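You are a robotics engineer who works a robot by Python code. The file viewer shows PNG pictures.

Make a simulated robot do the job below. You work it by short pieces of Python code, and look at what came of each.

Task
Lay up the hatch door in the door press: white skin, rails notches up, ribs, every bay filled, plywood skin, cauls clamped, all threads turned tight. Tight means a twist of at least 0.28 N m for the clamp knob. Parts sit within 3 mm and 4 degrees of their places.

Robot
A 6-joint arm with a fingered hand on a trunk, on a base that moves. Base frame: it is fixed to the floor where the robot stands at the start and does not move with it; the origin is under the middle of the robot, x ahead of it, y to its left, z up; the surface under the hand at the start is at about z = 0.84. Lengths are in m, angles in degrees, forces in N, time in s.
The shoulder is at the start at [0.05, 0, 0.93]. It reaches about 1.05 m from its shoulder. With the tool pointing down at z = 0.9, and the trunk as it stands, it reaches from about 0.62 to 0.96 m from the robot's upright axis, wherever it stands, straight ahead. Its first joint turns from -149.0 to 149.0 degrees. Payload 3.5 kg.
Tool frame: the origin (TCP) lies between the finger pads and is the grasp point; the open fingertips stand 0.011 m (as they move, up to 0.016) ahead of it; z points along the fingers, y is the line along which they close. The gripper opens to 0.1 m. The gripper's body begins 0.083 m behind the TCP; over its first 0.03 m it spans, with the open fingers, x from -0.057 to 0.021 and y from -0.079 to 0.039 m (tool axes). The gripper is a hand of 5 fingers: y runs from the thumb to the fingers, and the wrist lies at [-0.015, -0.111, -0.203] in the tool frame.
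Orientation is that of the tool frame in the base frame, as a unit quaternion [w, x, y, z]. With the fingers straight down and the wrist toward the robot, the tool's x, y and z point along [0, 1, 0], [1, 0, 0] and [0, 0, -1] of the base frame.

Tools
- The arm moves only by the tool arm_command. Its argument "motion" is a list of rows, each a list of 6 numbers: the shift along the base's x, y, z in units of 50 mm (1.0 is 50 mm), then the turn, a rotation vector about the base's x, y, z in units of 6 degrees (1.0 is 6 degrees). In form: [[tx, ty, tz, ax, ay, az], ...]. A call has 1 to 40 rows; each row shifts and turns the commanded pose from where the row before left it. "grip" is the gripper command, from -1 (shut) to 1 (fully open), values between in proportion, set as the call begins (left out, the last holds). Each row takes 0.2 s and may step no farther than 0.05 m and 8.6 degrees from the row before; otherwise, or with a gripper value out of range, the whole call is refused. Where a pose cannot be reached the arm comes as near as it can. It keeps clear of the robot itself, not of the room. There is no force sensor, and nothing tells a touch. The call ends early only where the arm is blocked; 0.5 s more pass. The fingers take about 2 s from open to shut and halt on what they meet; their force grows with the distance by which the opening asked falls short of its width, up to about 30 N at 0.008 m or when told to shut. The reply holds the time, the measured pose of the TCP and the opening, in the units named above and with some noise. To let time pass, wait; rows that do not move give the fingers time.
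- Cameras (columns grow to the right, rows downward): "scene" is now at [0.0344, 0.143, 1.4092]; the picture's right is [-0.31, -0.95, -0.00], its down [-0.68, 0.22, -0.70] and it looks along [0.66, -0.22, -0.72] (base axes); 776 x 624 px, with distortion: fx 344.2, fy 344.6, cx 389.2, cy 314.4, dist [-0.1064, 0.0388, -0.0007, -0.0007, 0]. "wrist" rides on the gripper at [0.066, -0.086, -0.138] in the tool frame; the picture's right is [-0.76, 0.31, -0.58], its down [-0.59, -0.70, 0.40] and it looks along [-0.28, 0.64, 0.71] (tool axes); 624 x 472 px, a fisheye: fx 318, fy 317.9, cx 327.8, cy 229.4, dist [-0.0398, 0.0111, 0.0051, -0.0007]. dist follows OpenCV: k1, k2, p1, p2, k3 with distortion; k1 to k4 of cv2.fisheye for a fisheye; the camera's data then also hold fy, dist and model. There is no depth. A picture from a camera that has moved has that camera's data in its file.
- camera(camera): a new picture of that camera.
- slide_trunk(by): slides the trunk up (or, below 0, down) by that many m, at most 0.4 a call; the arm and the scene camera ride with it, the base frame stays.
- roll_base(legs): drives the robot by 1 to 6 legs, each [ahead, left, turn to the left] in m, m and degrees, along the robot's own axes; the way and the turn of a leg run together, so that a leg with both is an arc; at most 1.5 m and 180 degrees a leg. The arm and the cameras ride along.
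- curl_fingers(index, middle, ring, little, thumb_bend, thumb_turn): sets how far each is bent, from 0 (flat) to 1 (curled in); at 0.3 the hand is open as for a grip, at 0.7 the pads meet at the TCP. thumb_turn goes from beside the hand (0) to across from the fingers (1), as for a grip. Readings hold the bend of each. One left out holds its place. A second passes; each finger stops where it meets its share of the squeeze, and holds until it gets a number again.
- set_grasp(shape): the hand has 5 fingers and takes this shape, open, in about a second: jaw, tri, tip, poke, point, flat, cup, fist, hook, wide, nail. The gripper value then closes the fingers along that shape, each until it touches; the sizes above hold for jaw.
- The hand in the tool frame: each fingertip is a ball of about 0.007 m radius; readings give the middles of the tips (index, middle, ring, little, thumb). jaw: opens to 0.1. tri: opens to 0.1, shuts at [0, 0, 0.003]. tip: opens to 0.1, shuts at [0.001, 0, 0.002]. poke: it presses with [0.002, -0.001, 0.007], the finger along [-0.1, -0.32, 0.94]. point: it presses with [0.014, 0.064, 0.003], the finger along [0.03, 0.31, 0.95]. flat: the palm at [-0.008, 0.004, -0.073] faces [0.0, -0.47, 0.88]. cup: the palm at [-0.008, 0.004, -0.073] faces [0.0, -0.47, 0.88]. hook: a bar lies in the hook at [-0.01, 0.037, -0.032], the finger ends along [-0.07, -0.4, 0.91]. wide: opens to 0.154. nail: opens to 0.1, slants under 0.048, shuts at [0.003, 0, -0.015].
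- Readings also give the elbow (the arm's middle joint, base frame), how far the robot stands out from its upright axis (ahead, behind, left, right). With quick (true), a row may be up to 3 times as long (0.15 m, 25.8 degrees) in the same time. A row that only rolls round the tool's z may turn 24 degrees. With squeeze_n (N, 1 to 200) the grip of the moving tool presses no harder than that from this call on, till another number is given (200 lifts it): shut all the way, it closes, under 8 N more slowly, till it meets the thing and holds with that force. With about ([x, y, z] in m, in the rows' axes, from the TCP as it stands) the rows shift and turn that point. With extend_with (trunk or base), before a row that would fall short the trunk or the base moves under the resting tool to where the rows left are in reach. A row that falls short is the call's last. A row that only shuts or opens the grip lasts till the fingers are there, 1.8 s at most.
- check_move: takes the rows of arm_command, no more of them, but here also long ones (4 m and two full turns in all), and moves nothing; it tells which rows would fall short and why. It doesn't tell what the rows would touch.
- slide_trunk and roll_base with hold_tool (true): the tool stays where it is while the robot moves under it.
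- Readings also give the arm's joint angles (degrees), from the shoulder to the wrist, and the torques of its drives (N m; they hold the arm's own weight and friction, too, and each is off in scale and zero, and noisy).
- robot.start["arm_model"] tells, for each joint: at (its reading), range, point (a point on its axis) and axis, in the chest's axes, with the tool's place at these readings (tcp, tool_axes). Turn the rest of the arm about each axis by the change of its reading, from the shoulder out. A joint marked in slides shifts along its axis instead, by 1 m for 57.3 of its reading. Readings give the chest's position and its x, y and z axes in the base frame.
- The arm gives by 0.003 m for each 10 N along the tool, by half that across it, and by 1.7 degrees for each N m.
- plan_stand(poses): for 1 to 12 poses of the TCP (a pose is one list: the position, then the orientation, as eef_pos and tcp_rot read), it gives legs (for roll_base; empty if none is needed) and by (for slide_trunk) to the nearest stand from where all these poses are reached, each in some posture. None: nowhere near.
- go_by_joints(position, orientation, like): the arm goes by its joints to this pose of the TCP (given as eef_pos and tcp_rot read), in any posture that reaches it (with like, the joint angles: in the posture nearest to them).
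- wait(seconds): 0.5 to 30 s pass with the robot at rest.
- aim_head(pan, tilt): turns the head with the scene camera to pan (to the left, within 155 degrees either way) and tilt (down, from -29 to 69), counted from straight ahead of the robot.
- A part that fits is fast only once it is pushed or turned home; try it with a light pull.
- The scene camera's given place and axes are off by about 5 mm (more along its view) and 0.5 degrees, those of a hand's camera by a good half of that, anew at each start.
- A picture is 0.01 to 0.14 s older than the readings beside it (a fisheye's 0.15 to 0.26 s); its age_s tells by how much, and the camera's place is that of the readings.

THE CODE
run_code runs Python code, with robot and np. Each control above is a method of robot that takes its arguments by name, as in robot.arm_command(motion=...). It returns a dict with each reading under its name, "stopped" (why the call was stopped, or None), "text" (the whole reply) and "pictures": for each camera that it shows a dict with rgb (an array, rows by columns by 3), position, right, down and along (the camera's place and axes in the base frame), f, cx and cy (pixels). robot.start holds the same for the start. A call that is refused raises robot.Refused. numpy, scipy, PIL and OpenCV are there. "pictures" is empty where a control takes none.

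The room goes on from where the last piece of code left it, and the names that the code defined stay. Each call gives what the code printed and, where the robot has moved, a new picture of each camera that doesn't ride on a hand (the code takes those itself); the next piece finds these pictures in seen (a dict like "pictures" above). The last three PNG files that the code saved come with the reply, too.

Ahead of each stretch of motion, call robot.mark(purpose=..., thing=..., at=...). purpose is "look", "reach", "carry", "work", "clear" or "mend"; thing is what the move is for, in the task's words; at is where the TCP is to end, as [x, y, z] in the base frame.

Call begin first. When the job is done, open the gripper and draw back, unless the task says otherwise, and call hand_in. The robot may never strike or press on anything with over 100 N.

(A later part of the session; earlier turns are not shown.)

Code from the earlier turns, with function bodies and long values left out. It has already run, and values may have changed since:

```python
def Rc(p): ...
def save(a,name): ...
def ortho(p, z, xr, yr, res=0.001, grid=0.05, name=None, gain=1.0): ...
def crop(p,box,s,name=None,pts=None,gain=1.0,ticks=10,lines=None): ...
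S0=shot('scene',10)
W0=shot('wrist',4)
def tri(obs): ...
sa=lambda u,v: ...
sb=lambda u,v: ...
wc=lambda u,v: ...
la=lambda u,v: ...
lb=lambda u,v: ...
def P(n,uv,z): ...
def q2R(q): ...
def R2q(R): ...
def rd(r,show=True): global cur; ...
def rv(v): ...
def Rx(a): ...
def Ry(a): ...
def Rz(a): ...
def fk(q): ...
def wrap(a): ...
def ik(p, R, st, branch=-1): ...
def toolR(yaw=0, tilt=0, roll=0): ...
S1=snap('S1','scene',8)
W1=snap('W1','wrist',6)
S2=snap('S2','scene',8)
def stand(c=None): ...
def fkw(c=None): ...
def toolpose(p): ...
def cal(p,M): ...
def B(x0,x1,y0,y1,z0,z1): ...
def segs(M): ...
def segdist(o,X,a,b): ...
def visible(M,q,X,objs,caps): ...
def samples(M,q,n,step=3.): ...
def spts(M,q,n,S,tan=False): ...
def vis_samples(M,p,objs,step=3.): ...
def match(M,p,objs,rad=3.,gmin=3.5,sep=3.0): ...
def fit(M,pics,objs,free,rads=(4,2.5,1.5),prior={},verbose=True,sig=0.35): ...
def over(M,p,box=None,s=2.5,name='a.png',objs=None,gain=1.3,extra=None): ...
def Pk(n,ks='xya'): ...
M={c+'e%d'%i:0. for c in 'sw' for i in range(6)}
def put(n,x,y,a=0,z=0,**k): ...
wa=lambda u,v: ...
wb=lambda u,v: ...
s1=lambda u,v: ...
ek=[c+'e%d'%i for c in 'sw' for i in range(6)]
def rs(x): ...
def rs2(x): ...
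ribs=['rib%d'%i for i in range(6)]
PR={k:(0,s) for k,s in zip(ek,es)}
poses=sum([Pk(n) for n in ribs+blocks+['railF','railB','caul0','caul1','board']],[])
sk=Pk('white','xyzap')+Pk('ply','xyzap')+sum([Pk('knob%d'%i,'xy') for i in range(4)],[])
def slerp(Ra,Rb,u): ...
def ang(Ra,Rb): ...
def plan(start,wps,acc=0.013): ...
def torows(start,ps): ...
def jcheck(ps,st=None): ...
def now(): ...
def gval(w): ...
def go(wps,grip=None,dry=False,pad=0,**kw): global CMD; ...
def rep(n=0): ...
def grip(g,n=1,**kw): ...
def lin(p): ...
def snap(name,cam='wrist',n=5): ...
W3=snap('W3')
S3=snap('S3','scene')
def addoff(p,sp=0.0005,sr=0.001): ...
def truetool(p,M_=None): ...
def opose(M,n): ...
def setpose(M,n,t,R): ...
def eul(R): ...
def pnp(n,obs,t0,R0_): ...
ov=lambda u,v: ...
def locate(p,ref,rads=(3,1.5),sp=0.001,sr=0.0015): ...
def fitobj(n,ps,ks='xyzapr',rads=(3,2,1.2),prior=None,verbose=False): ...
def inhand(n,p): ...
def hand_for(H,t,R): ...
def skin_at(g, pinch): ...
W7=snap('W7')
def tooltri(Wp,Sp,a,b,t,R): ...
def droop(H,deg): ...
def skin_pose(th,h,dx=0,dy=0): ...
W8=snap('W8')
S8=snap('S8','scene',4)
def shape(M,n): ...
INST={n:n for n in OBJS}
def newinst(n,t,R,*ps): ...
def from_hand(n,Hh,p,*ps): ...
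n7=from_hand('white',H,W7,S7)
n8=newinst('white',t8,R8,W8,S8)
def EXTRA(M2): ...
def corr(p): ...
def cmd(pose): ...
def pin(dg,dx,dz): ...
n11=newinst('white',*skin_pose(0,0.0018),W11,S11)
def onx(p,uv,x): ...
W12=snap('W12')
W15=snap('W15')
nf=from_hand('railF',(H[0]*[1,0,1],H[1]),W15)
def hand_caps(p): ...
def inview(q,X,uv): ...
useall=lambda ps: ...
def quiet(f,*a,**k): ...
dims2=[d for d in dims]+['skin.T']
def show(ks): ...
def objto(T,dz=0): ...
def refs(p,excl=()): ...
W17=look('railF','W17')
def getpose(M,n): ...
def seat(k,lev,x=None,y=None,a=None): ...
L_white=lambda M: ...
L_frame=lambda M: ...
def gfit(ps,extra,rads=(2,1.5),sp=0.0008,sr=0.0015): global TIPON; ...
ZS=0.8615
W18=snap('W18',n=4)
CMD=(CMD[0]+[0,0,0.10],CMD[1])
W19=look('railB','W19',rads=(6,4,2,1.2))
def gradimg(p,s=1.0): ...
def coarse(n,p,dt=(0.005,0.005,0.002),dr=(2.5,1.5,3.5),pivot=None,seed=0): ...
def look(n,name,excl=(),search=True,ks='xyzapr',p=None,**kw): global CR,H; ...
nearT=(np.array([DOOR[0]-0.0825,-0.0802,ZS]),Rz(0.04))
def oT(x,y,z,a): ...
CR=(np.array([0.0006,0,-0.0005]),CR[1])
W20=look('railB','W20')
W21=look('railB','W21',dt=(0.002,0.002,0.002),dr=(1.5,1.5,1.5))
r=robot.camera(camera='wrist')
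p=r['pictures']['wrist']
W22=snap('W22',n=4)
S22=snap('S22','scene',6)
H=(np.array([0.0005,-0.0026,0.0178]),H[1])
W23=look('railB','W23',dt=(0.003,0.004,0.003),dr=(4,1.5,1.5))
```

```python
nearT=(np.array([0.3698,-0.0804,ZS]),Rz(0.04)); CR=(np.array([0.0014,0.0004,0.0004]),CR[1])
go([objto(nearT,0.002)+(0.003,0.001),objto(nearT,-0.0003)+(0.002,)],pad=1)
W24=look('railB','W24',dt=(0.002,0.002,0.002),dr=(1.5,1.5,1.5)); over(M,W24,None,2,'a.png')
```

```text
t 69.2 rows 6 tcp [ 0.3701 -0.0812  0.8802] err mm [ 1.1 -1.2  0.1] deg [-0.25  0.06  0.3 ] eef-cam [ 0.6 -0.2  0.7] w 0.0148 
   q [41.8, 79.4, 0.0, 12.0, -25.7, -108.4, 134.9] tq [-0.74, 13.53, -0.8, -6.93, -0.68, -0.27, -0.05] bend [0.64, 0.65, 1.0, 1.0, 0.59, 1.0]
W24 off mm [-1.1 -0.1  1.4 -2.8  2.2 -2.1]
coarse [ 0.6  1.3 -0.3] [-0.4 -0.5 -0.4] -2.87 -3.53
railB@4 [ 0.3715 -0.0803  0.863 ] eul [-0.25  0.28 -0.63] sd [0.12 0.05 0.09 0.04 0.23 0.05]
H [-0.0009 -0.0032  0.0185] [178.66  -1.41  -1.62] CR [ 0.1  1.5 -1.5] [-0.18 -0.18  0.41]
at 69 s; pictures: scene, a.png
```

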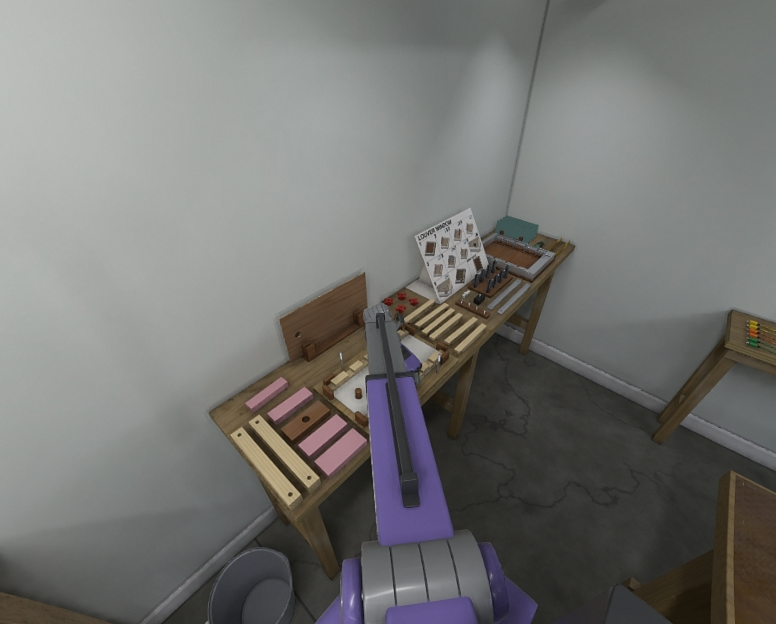

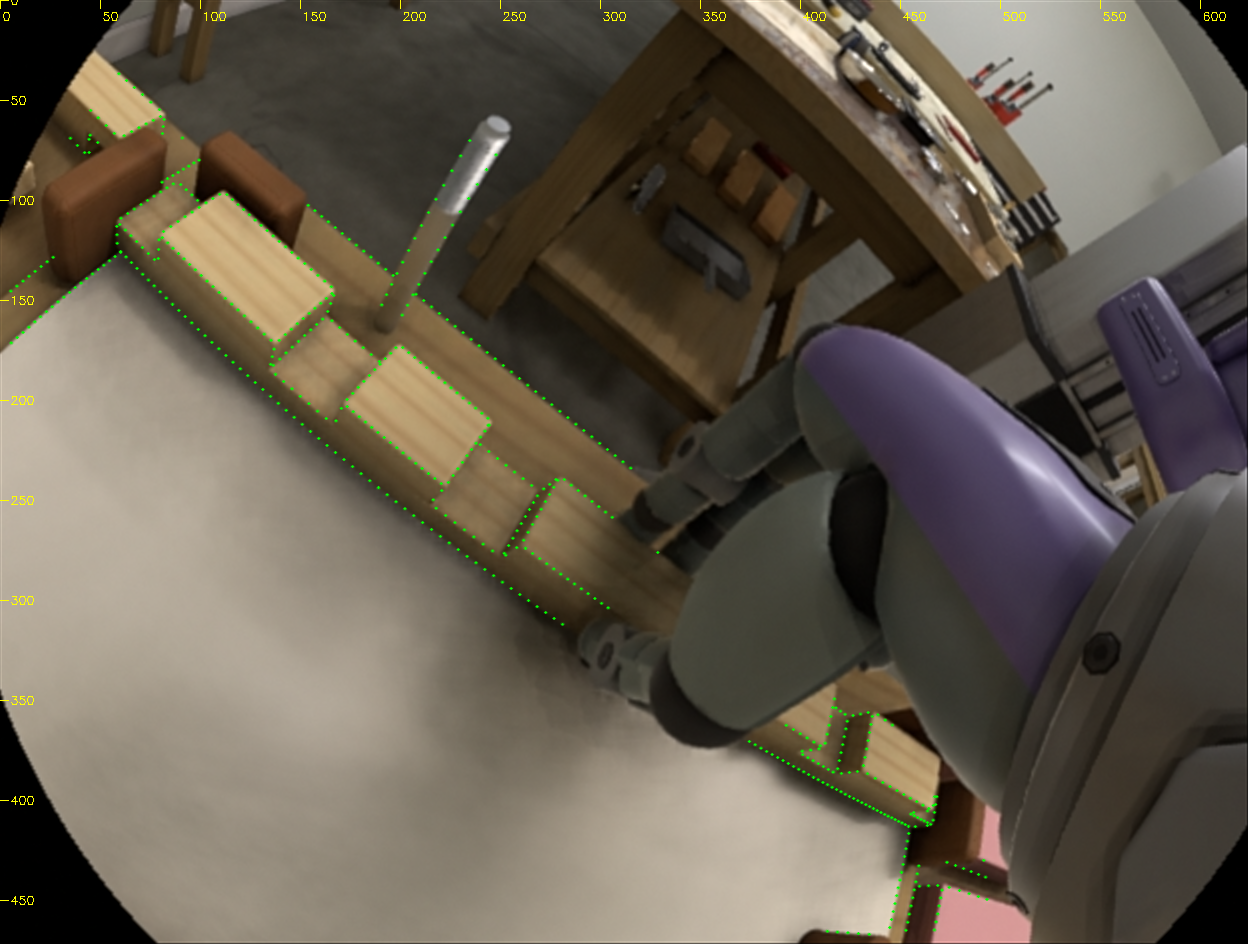

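```python
CR=(np.array([0.0003,0.0015,-0.0012]),CR[1])
nearT=(np.array([0.3692,-0.0804,ZS]),Rz(0.04))
go([objto(nearT,-0.0003)+(0.002,)],pad=1)
W25=look('railB','W25',dt=(0.002,0.002,0.002),dr=(1.5,1.5,1.5))
```

```text
t 69.9 rows 3 tcp [ 0.3681 -0.0803  0.8809] err mm [1.3 0.  2.3] deg [ 0.03 -0.02 -0.07] eef-cam [-1.1 -1.1 -0.2] w 0.0148 
   q [42.2, 79.5, 0.0, 12.0, -25.2, -108.5, 134.1] tq [-0.21, 12.42, -0.39, -7.68, -0.59, -0.59, -0.1] bend [0.65, 0.65, 1.0, 1.0, 0.59, 1.0]
W25 off mm [ 0.1 -0.6  1.2 -2.3  0.7 -0.2]
coarse [ 0.2 -0.1  0. ] [-0.2 -0.   0.1] -3.59 -3.64
railB@5 [ 0.3712 -0.0798  0.8637] eul [-0.2  -0.3   0.17] sd [0.11 0.05 0.09 0.04 0.22 0.05]
H [-0.0008 -0.0034  0.0182] [178.69  -1.54  -1.76] CR [-1.4  0.9 -3.4] [ 0.09 -0.01  0.1 ]
at 70 s; pictures: scene
```

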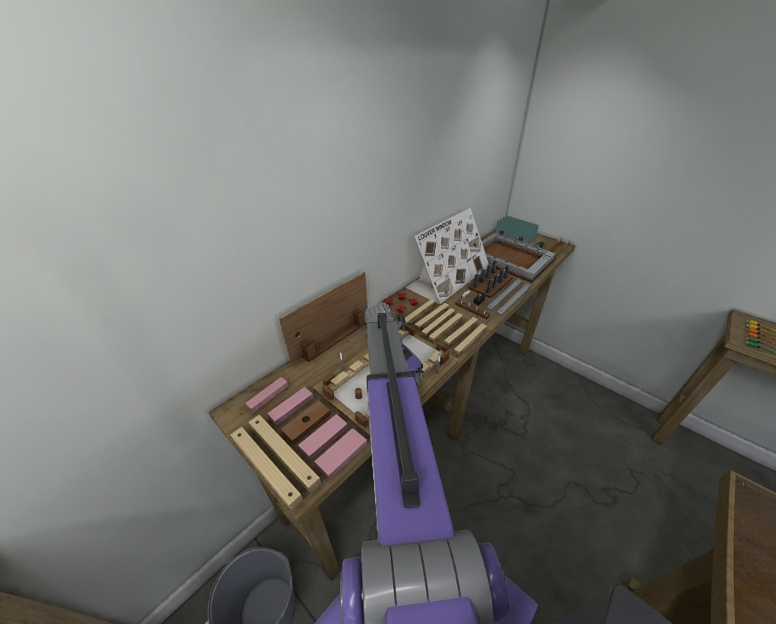

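```python
useall=lambda ps:sorted(set(o for p in ps for o in p['objs'] if o not in('bench','rack','board')))
def refs(p,excl=()):
    return [o for o in p['objs'] if o.split('@')[0] not in ('bench','rack','board')+tuple(excl) and not o.startswith('knob')]
seat('railB@5',L_frame)
M['board.z']=0.8585; M['skin.T']=0.004
pics=[S0,W0,W1,S1,S2,W3,S3,W7,W8,S8,W12,W15,W17,W18,W19,W20,W25]
dims3=[d for d in dims2 if d not in('board.W','board.L')]
GX=poses+dims3+Pk('white','xyz')+Pk('ply','xyzpa')+Pk(n7,'xyzapr')+Pk(n8,'xyzapr')+Pk(n11,'xya')+Pk(nf,'xyzapr')+Pk('railF@2','xya')+Pk('railB@0','xyzapr')+Pk('railB@1','xyzapr')+Pk('railB@5','xya')+sk[10:]
sd=gfit(pics,GX,rads=(3,2,1.5,1.5),sp=0.001)
show(ek+Pk('board','xyza')+dims3+Pk('ply','xyzpa')+Pk(n11,'xya')+Pk('railF@2','xya')+Pk('railB@5','xya'))
over(M,W25,(0,50,270,260),6,'a.png'); over(M,W25,(380,300,520,472),7,'b.png')
```

```text
W0 [ 0.4 -0.2  0.3 -0.3 -0.7 -0.2]; W1 [-0.2 -0.8 -1.2 -1.5  1.4  0. ]; W3 [ 1.2  0.6 -1.  -0.5  1.6  0.6]; W7 [ 0.8 -0.7 -0.1 -1.5  0.4  0.4]; W8 [0.6 1.5 0.2 0.  0.1 0.3]; W12 [ 0.2  0.6 -0.5 -0.6  0.3  1.2]; W15 [-1.7 -0.6  1.   0.4 -0.4 -0.6]; W17 [ 1.   0.1  0.4  0.1  0.2 -1.7]; W18 [-2.  -0.2  2.1 -0.5 -0.1 -1.3]; W19 [ 0.1  0.5  0.1 -1.2 -1.3  0.3]; W20 [-0.3 -0.7 -0.5 -0.8  0.2  2.3]; W25 [ 0.1 -0.6 -0.4 -4.7  0.6 -1.6]; 
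se0 0.0057; se1 0.0040; se2 -0.0008; se3 0.0035; se4 0.0013; se5 0.0009; we0 0.0033; we1 -0.0010; we2 -0.0032; we3 0.0016; we4 0.0015; we5 -0.0024; board.x 0.4524; board.y -0.0805; board.z 0.8582; board.a 0.0733; rail.L 0.3705; rail.W 0.0242; rail.H 0.0234; rail.ne 0.0222; rail.n 0.0235; rail.s0 0.0545; rail.s1 0.0403; rail.s2 0.0567; rail.s3 0.0323; rib.L 0.1891; rib.W 0.0212; foam.L 0.1369; foam.H 0.0219; lock.R 0.0113; lock.hx 0.0001; lock.hy -0.0001; caul.L 0.2742; caul.W 0.0352; caul.H 0.0324; caul.D 0.2368; caul.R 0.0054; skin.W 0.1890; skin.L 0.3706; skin.hx -0.0004; skin.hy 0.1353; skin.R 0.0109; board.z 0.8582; rod.X 0.1180; rod.Y 0.0998; rod.oy -0.0046; rod.R 0.0040; peg.px 0.0002; peg.py 0.1369; peg.R 0.0104; bench.z 0.8400; f.X 0.0956; f.Y 0.1877; f.T 0.0143; knob.H 0.0220; foamA.W 0.0318; foamB.W 0.0397; foamC.W 0.0476; foamD.W 0.0557; lock.W 0.0540; skin.T 0.0035; ply.x 0.7370; ply.y -0.0793; ply.z 0.9431; ply.p 0.0081; ply.a -0.0134; white@4.x 0.4532; white@4.y -0.0804; white@4.a 0.0212; railF@2.x 0.5341; railF@2.y -0.0796; railF@2.a -0.2751; railB@5.x 0.3710; railB@5.y -0.0806; railB@5.a -0.2705
at 70 s; pictures: a.png, b.png
```

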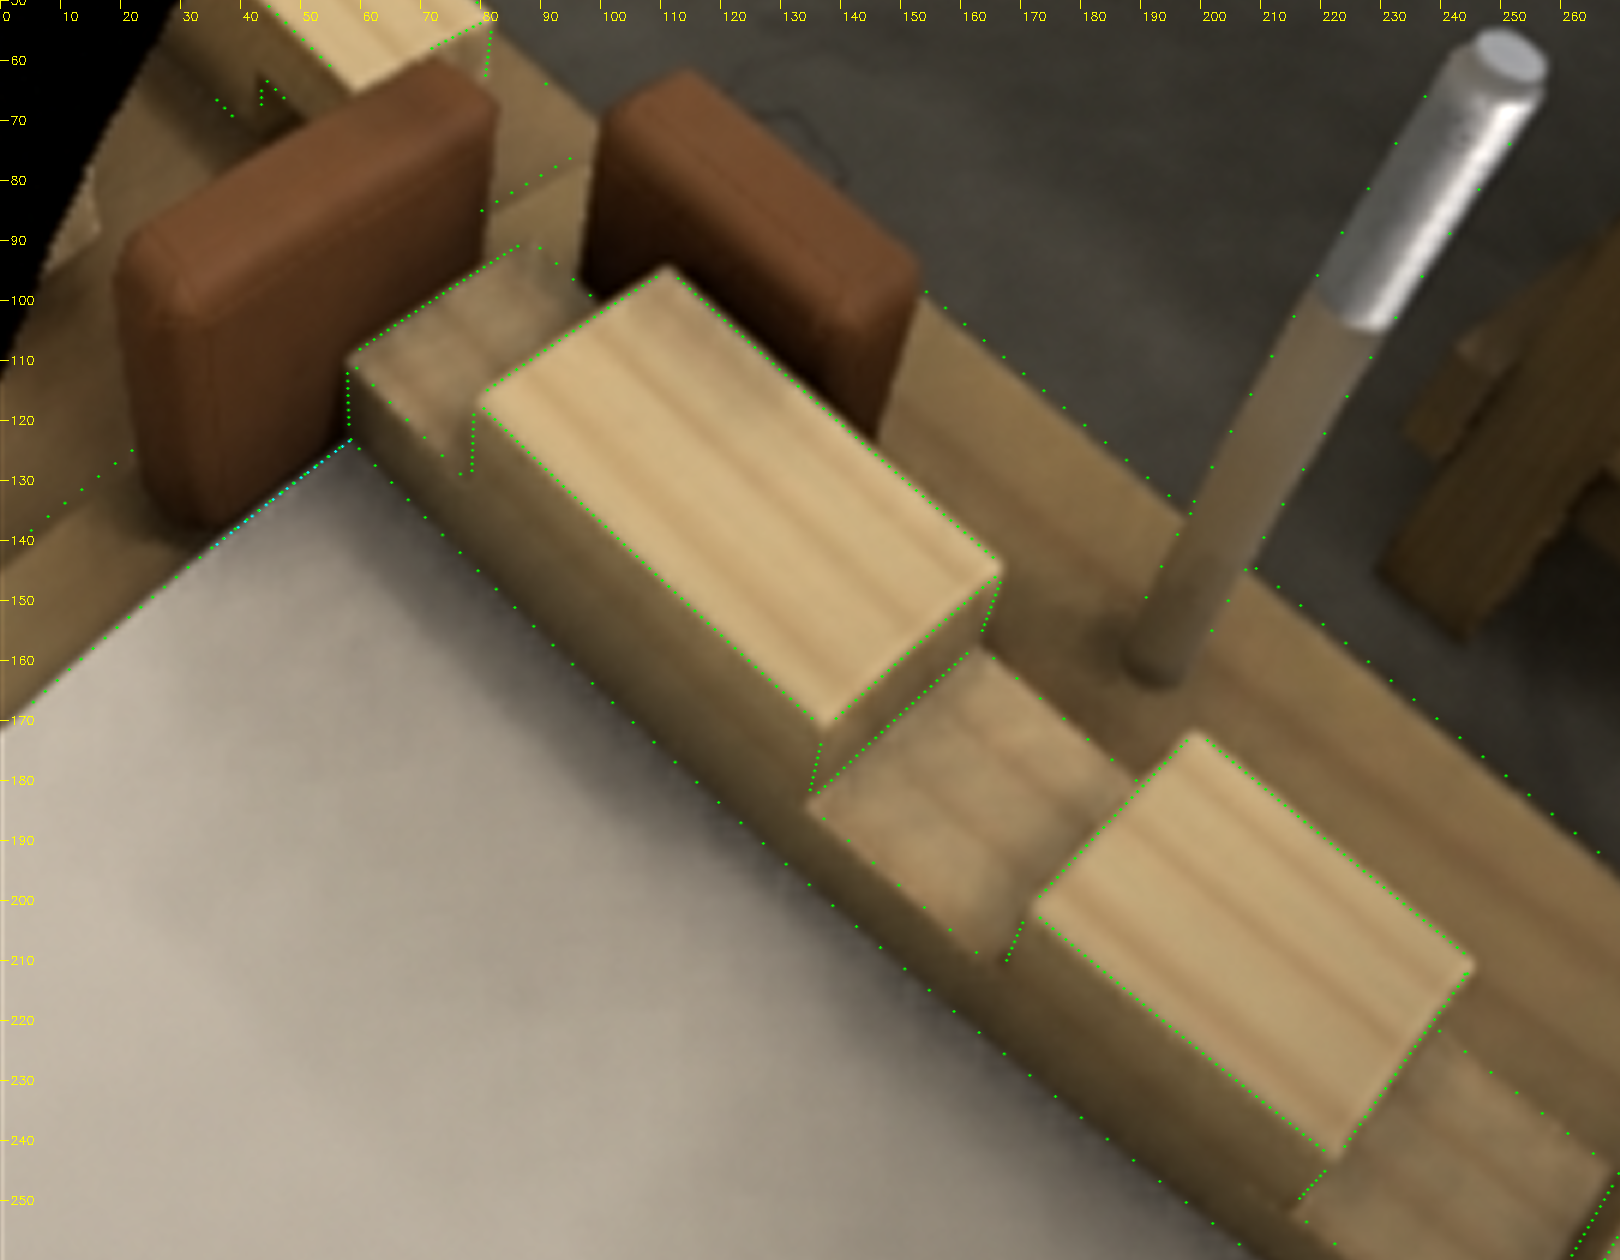

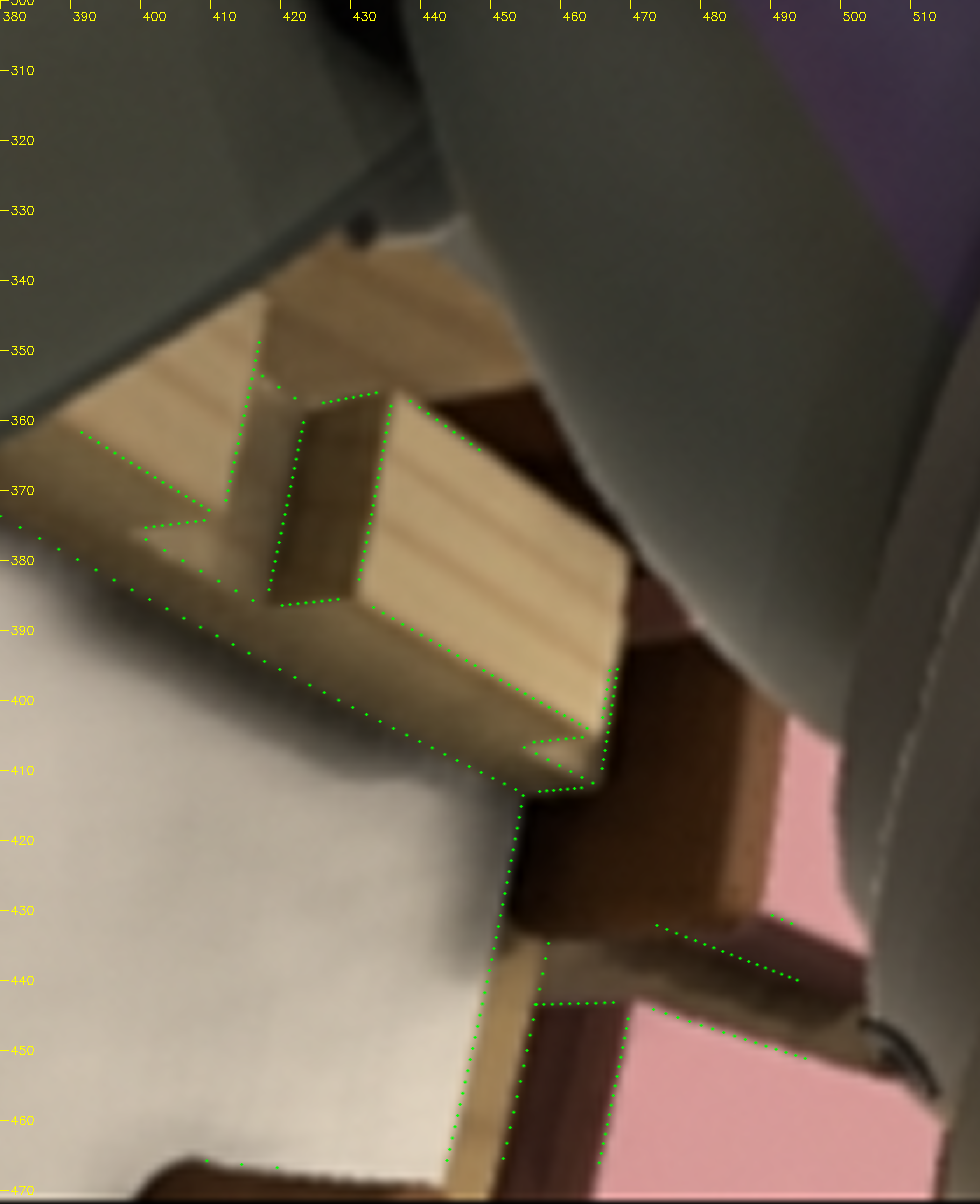

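```python
Mb=dict(M)
for s0 in (0.136,0.139,0.142):
    M['rib.S']=s0
    fit(M,[S0,W0,W1,W20,W23,W24,W25,S1,S2],ribs,['rib.S'],rads=(3,2,1.5))
over(M,W23,(10,40,100,130),12,'a.png',gain=1.8,objs=['rib0','rib1'])
crop(W23,(10,40,100,130),12,'b.png',gain=1.8)
q=cal(W23,M); t,R=getpose(M,'rib0'); print(t)
```

```text
n 1792 med 0.073 inl 0.91
rib.S 0.1366(0.0050)
n 1788 med 0.073 inl 0.91
rib.S 0.1352(0.0050)
n 1790 med 0.073 inl 0.91
rib.S 0.1357(0.0050)
[ 0.3421 -0.4047  0.84  ]
at 70 s; pictures: a.png, b.png
```

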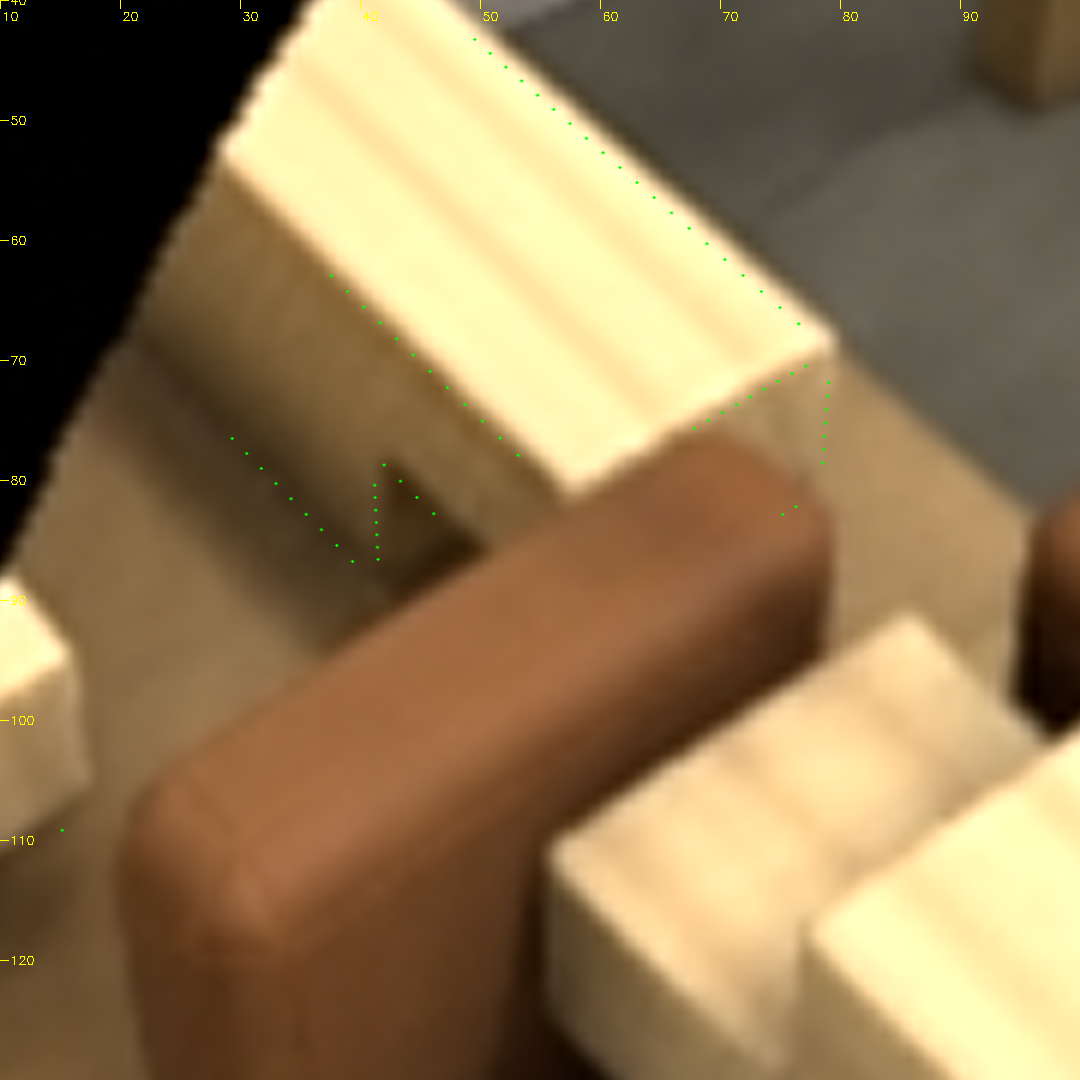

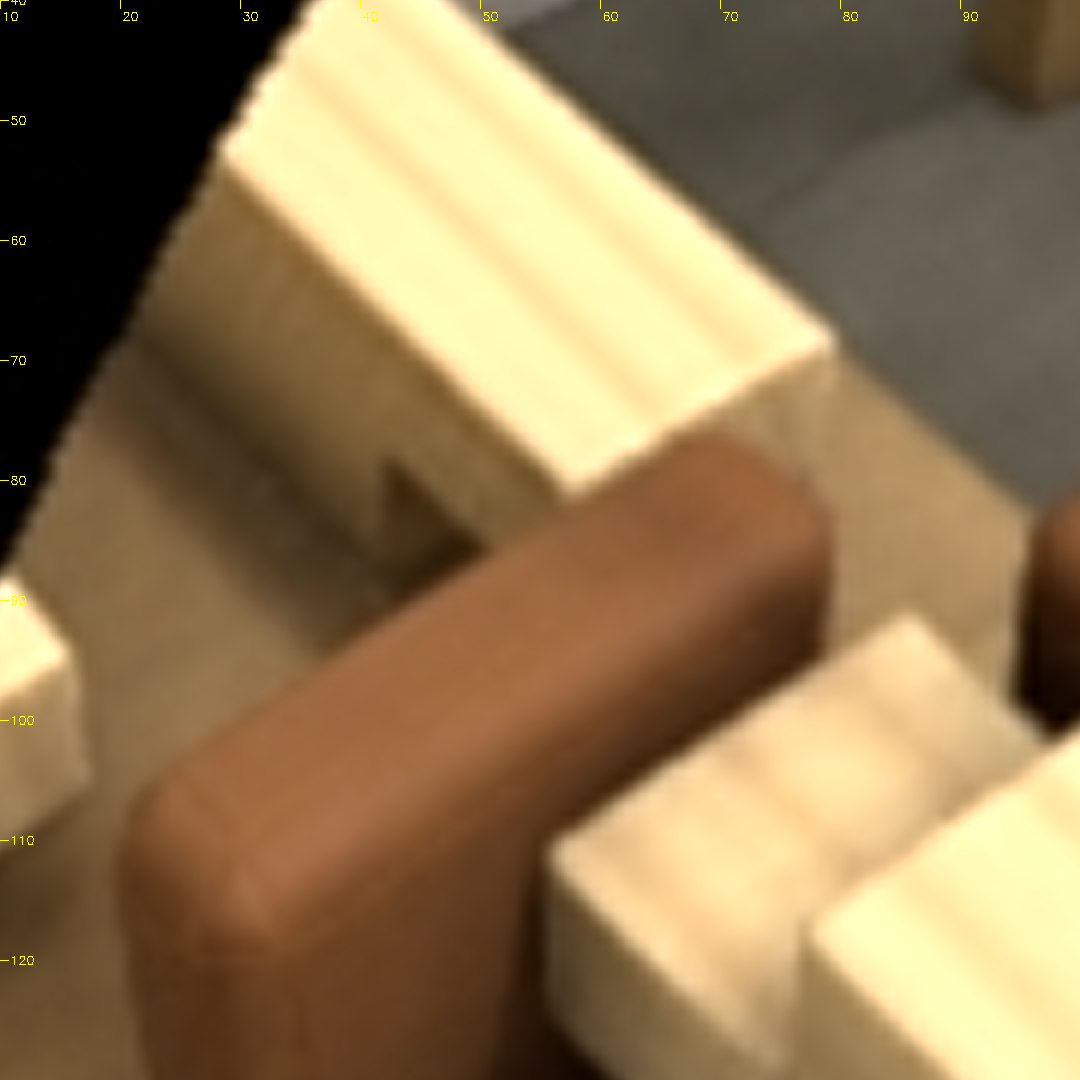

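```python
M['rib.S']=0.1375
go([(CMD[0]+[-0.0004,0,0.0024],Rz(0.25)@CMD[1],0.002)],pad=1)
def placed(n,name,lev,extra=()):
    """picture; fit the seated thing together with the camera's offset"""
    p=snap(name,n=4); t,R=getpose(M,INST[n]); k=newinst(n,t,R,p); seat(k,lev)
    ks=addoff(p,0.0008,0.0015)
    quiet(fit,M,[p],refs(p),ks+Pk(k,'xya')+list(extra),rads=(4,2.5,1.5),prior=PR)
    print(name,'off',np.round([M[x]*1000 for x in ks],1)); show(Pk(k,'xya')+list(extra)); return p
W26=placed('railB','W26',L_frame)
```

```text
t 70.6 rows 3 tcp [ 0.3666 -0.0812  0.8799] err mm [ 0.2 -0.9 -1. ] deg [ 0.09  0.14 -0.3 ] eef-cam [ 1.4 -0.3  0.4] w 0.0148 
   q [42.2, 79.5, 0.0, 11.9, -25.2, -108.5, 134.1] tq [-0.51, 14.0, -0.52, -7.41, -0.95, -0.67, -0.07] bend [0.65, 0.65, 1.0, 1.0, 0.59, 1.0]
W26 off [ 0.1 -0.3  0.5 -0.3  0.3 -1.8]
railB@6.x 0.3695; railB@6.y -0.0806; railB@6.a -0.1081
at 71 s; pictures: scene
```

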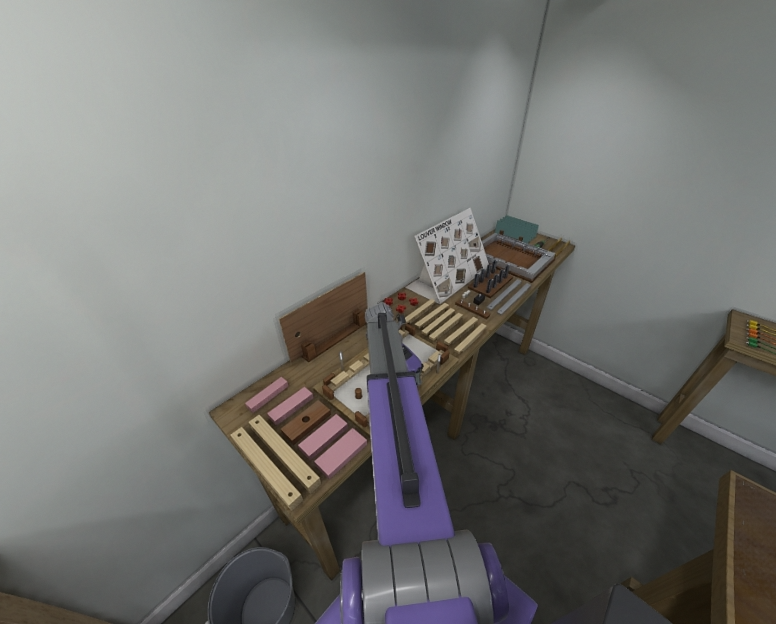

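```python
robot.mark(purpose="clear",thing="rail",at=[0.367,-0.08,0.94])
grip(gval(0.038))
robot.mark(purpose="reach",thing="rib",at=[0.342,-0.405,0.86])
p=CMD[0].copy()
wp=[(p+[0,0,0.045],CMD[1],0.02,0.02),((0.39,-0.09,0.975),toolR(-140,0),0.04,0.04),((0.38,-0.15,0.985),toolR(-60,0),0.04,0.05),((0.372,-0.192,0.98),toolR(0,0),0.04)]
go(wp)
def roll(dx,dy,dh=0):
    global CMD
    a=now(); s0=stand()
    r=rd(robot.roll_base(legs=[[dx,dy,dh]])); print(r['stands out'])
    b=now(); s1=stand(); Q=Rz(s1[2]-s0[2])
    CMD=(np.r_[s1[:2],0]+Q@(CMD[0]-np.r_[s0[:2],0]),Q@CMD[1]); rep(); return r
roll(-0.025,-0.213)
W27=snap('W27',n=4); S27=snap('S27','scene',4)
locate(W27,refs(W27),rads=(5,3,1.5),sp=0.002,sr=0.003); print(corr(W27)[0]); over(M,W27,None,2.6,'a.png')
```

```text
t 72.3 rows 1 tcp [ 0.3664 -0.0814  0.8799] err mm [ 0.  -1.1 -1.1] deg [ 0.08  0.19 -0.33] eef-cam [ 1.5 -0.2  0.4] w 0.0361 
   q [42.2, 79.5, 0.0, 11.9, -25.2, -108.6, 134.1] tq [-1.04, 13.33, -0.81, -7.6, -0.7, -0.57, -0.06] bend [0.55, 0.55, 0.94, 0.97, 0.56, 1.0]
   tips [[0.0089, 0.0256, 0.0043], [-0.0089, 0.0253, 0.0027], [-0.0234, -0.017, -0.0415], [-0.0331, -0.0154, -0.0505], [0.001, -0.0277, 0.0023]]
t 78.8 rows 28 tcp [ 0.372  -0.1924  0.9811] err mm [ 0.  -0.4  1.1] deg [ 0.09  0.21 -0.16] eef-cam [ 0.8 -0.9 -0.2] w 0.0361 
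   q [64.5, 87.9, 0.0, 10.1, 34.2, -73.3, -70.0] tq [-1.06, 14.36, -0.61, -1.88, 0.56, 0.62, 0.02] bend [0.55, 0.55, 0.94, 0.96, 0.56, 1.0]
{'stopped': None, 'time_s': 80.8, 'eef_pos': [0.3479, -0.4047, 0.9798], 'tcp_rot': [-0.003, 0.708, 0.706, -0.002], 'gripper_width': 0.0361, 'bend': [0.55, 0.55, 0.94, 0.96, 0.56, 1.0], 'joint angles': [64.4, 87.9, 0.0, 10.1, 34.2, -73.3, -70.0], 'joint torques': [-1.15, 14.22, -0.91, -1.6, 0.71, 0.49, -0.08], 'robot x, y, heading': [-0.0929, 0.1724, -0.2], 'chest position': [-0.095, 0.1712, 1.2066]}
[0.503, 0.333, 0.31, 0.64]
t 80.8 rows 0 tcp [ 0.3484 -0.4035  0.9795] err mm [ 1.8 -0.5 -0.5] deg [ 0.18  0.29 -0.12] eef-cam [-0.5 -1.2  0.3] w 0.0361 
   q [64.4, 87.9, 0.0, 10.1, 34.2, -73.3, -70.0] tq [-1.15, 14.22, -0.91, -1.6, 0.71, 0.49, -0.08] bend [0.55, 0.55, 0.94, 0.96, 0.56, 1.0]
W27 off mm [-0.6  1.9  1.  -4.1 -0.5 -2.8]
[-0.001  -0.0006 -0.0008]
at 81 s; pictures: scene, a.png
```

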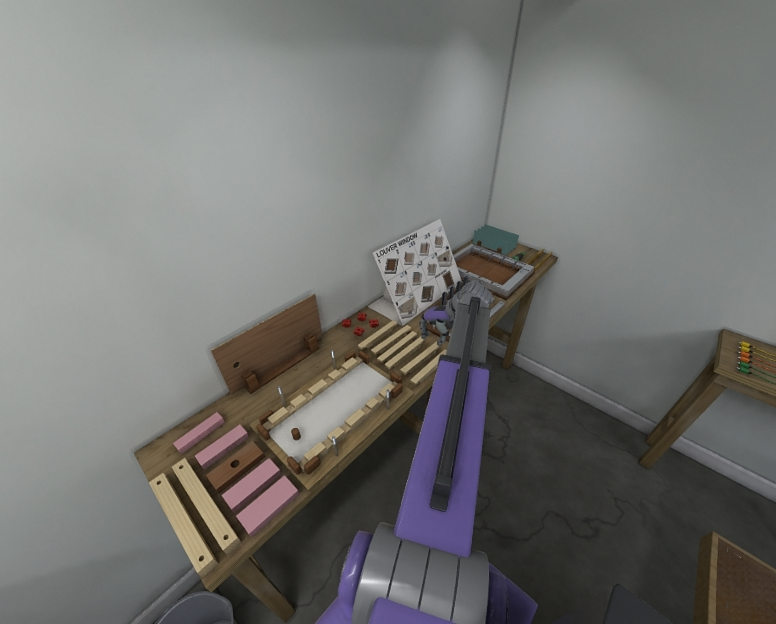

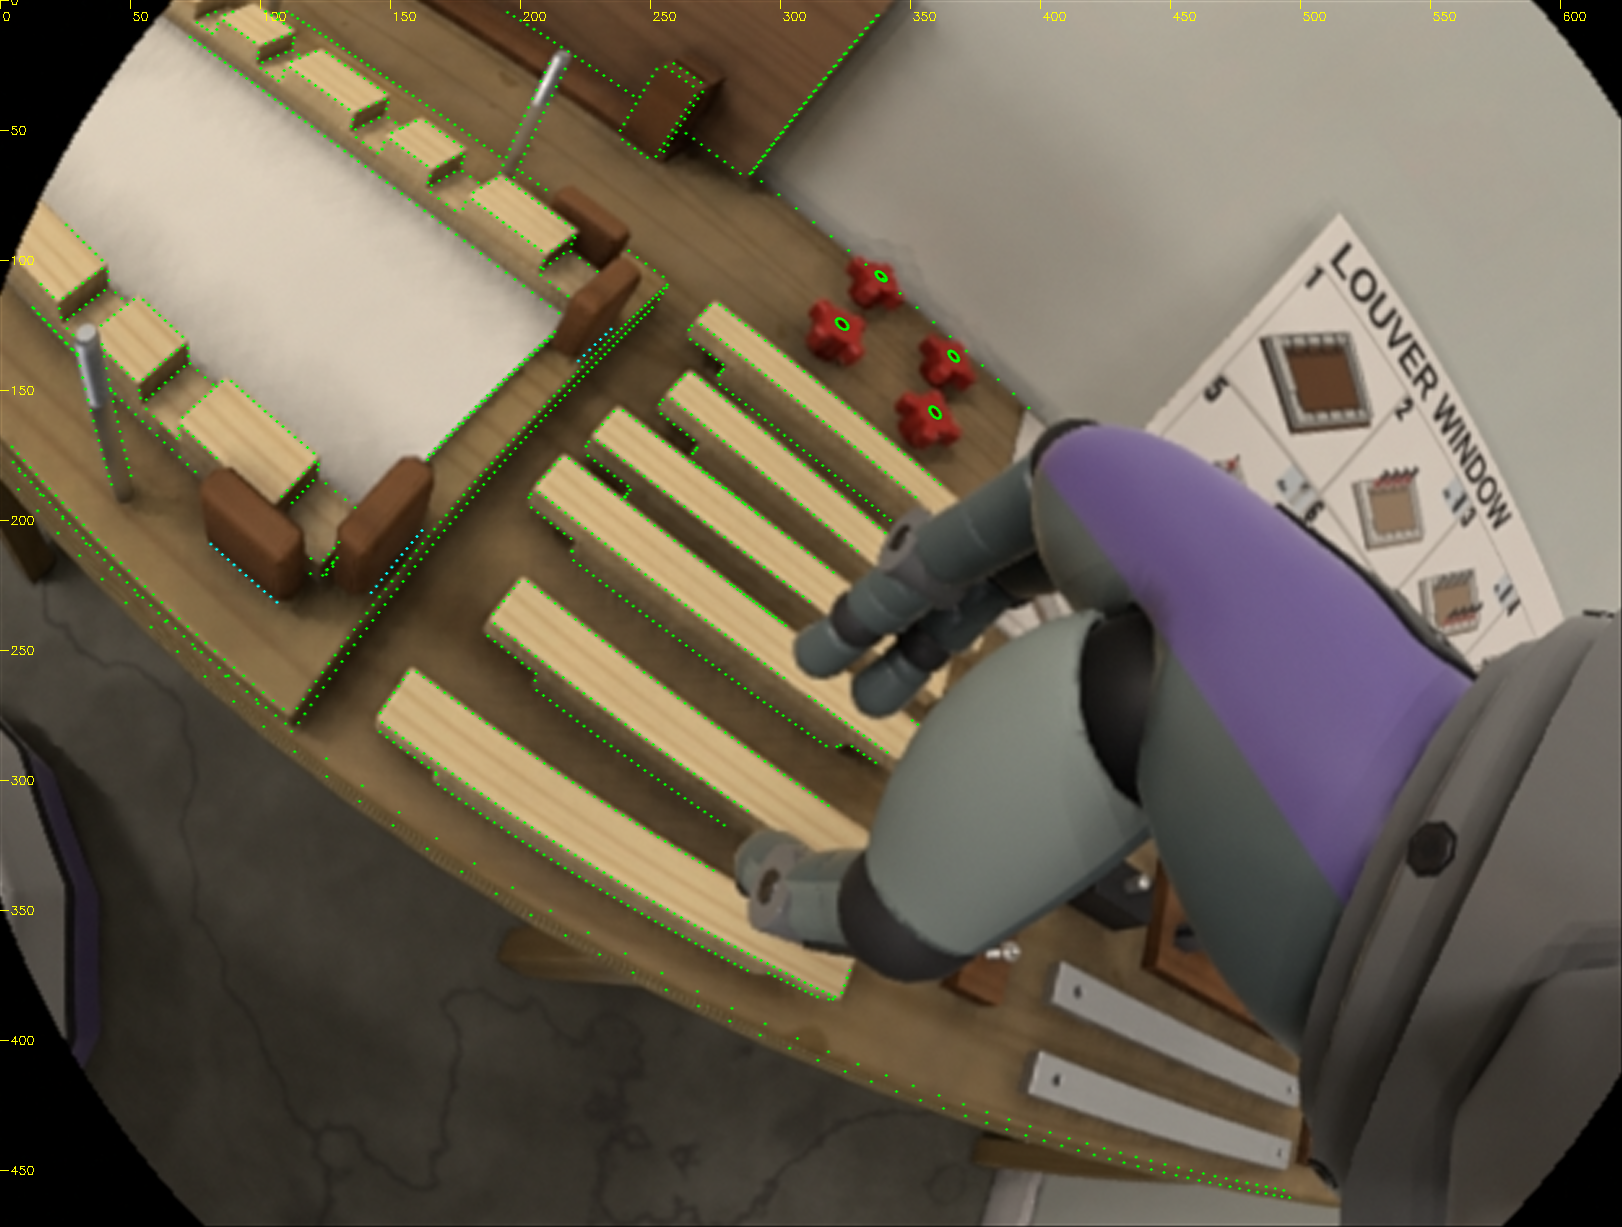

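```python
M['f.Y']=0.1864; M['f.X']=0.0956; M['f.T']=0.0135
def refs(p,excl=()):
    return [o for o in p['objs'] if o.split('@')[0] not in ('bench','rack','board','fence','rods')+tuple(excl) and not o.startswith('knob')]
useall=lambda ps:sorted(set(o for p in ps for o in p['objs'] if o not in('bench','rack','board','fence')))
kF,kB=INST['railF'],INST['railB']
for p in (W26,): pass
W27o=dict(M)
ks=addoff(W27,0.0015,0.002)+addoff(S27,0.002,0.002)+addoff(W18,0.001,0.0015)+addoff(W19,0.001,0.0015)+addoff(W26,0.001,0.0015)
ps=[W27,S27,W18,W19,W26]
quiet(fit,M,ps,[o for o in useall(ps) if o!='rods'],ks+Pk(kF,'xya')+Pk(kB,'xya')+['rib.S'],rads=(2.5,1.5),prior=PR)
show(Pk(kF,'xya')+Pk(kB,'xya')+['rib.S']); CR=corr(W27); print(CR[0],eul(CR[1]))
def slots():
    e=M['rail.L']/2; sg=segs(M); ys=[e-M['rib.W']/2]+[(sg[i][1]+sg[i+1][0])/2 for i in range(4)]+[-e+M['rib.W']/2]
    out=[]
    for y in ys:
        a,b=[getpose(M,INST[n])[0]+getpose(M,INST[n])[1]@[0,y,0] for n in('railB','railF')]
        out.append(((a+b)/2,np.degrees(np.arctan2(b[1]-a[1],b[0]-a[0])),b[0]-a[0]))
    return out
for s in slots(): print(s)
def pickup(n,off=(0,0,0),zg=0.019,yaw_add=0,open_=0.034,sq=15,via=None,v=0.009,yb=0.0025):
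    """go to the grip on n (off: in the thing's axes), and shut"""
    global H
    t,R=getpose(M,INST[n]); Rt=toolR(eul(R)[0]+yaw_add,0); g=t+R@np.array(off)+[0,0,zg]+Rt@[0,yb,0]
    go((via or [])+[cmd((g+[0,0,0.028],Rt))+(0.03,0.012),cmd((g,Rt))+(v,)],grip=gval(open_))
    grip(-1,squeeze_n=sq)
    H=(Rt.T@(t-g),Rt.T@R); H[0][1]=-0.003+(Rt.T@R@np.array(off))[1]*0
    return g
robot.mark(purpose="reach",thing="rib",at=[0.344,-0.405,0.859])
pickup('rib0',yb=0.0015)
sl=slots()[5]; T=(np.array([0.4525,-0.2547,ZS]),Rz(90))
robot.mark(purpose="carry",thing="rib",at=[0.4525,-0.252,0.881])
p=CMD[0].copy()
wp=[(p+[0,0,0.05],CMD[1],0.025,0.025),((0.41,-0.36,0.935),toolR(50,0),0.04,0.04),objto((T[0]+[0,0.001,0],T[1]),0.039)+(0.025,)]
go(wp,pad=2)
W28=look('rib0','W28'); over(M,W28,None,2.6,'a.png')
```

```text
railF@2.x 0.5341; railF@2.y -0.0795; railF@2.a -0.2537; railB@6.x 0.3693; railB@6.y -0.0806; railB@6.a -0.0874; rib.S 0.1388
[-0.001  -0.0004 -0.0008] [ 0.23 -0.26  0.01]
(array([0.4522, 0.0946, 0.8617]), np.float64(0.36839358572379577), np.float64(0.16529137163033503))
(array([0.452 , 0.0168, 0.8617]), np.float64(0.3691307580998841), np.float64(0.16506559026418632))
(array([ 0.4518, -0.047 ,  0.8617]), np.float64(0.3697366669088327), np.float64(0.1648804736413121))
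(array([ 0.4516, -0.1271,  0.8617]), np.float64(0.3705000999999178), np.float64(0.1646478206519577))
(array([ 0.4514, -0.1829,  0.8617]), np.float64(0.3710327276697206), np.float64(0.16448589305347588))
(array([ 0.4512, -0.2547,  0.8617]), np.float64(0.3717192531570815), np.float64(0.16427764719960036))
t 82.9 rows 7 tcp [ 0.3439 -0.4056  0.8575] err mm [ 1.3 -0.6 -0.8] deg [ 0.17  0.42 -0.33] eef-cam [ 0.4 -1.2  0.8] w 0.0326 
   q [64.9, 77.5, 0.0, 11.0, 36.7, -65.0, -76.9] tq [-1.6, 13.72, -0.63, -8.32, 0.55, 0.32, -0.08] bend [0.56, 0.57, 0.94, 0.96, 0.57, 1.0]
t 84.0 rows 1 tcp [ 0.3439 -0.4057  0.8572] err mm [ 1.3 -0.7 -1. ] deg [ 0.18  0.5  -0.33] eef-cam [ 0.4 -1.1  0.9] w 0.018 
   q [64.8, 77.5, 0.0, 11.0, 36.6, -65.0, -76.8] tq [-1.2, 14.34, -1.12, -9.23, 0.68, 0.4, -0.11] bend [0.65, 0.64, 0.95, 0.98, 0.62, 1.0]
   tips [[0.0085, 0.0149, 0.0037], [-0.0087, 0.014, 0.0048], [-0.0243, -0.0171, -0.0432], [-0.0326, -0.0181, -0.0525], [0.0006, -0.0176, 0.0022]]
t 88.9 rows 20 tcp [ 0.4525 -0.2521  0.9192] err mm [ 1.  -1.   0.4] deg [-0.3  -0.09 -0.04] eef-cam [ 0.7 -1.3 -1.3] w 0.0146 
   q [46.3, 83.4, 0.0, 15.2, 26.0, -109.6, -133.4] tq [-1.06, 16.46, -0.83, -4.88, 0.49, -0.63, -0.14] bend [0.64, 0.64, 1.0, 1.0, 0.63, 1.0]
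W28 off mm [-0.   1.3 -1.  -2.4 -0.  -3.2]
coarse [1.3 1.6 1.9] [-0.2 -0.2  0.5] -1.68 -4.17
rib0@0 [ 0.4515 -0.2533  0.9008] eul [90.36  0.85 -0.69] sd [0.11 0.16 0.27 0.15 0.25 0.21]
H [ 0.0013 -0.0019  0.0171] [ 0.36  0.41 -0.35] CR [-1.2  0.2  0.8] [0.22 0.09 0.44]
at 89 s; pictures: scene, a.png
```

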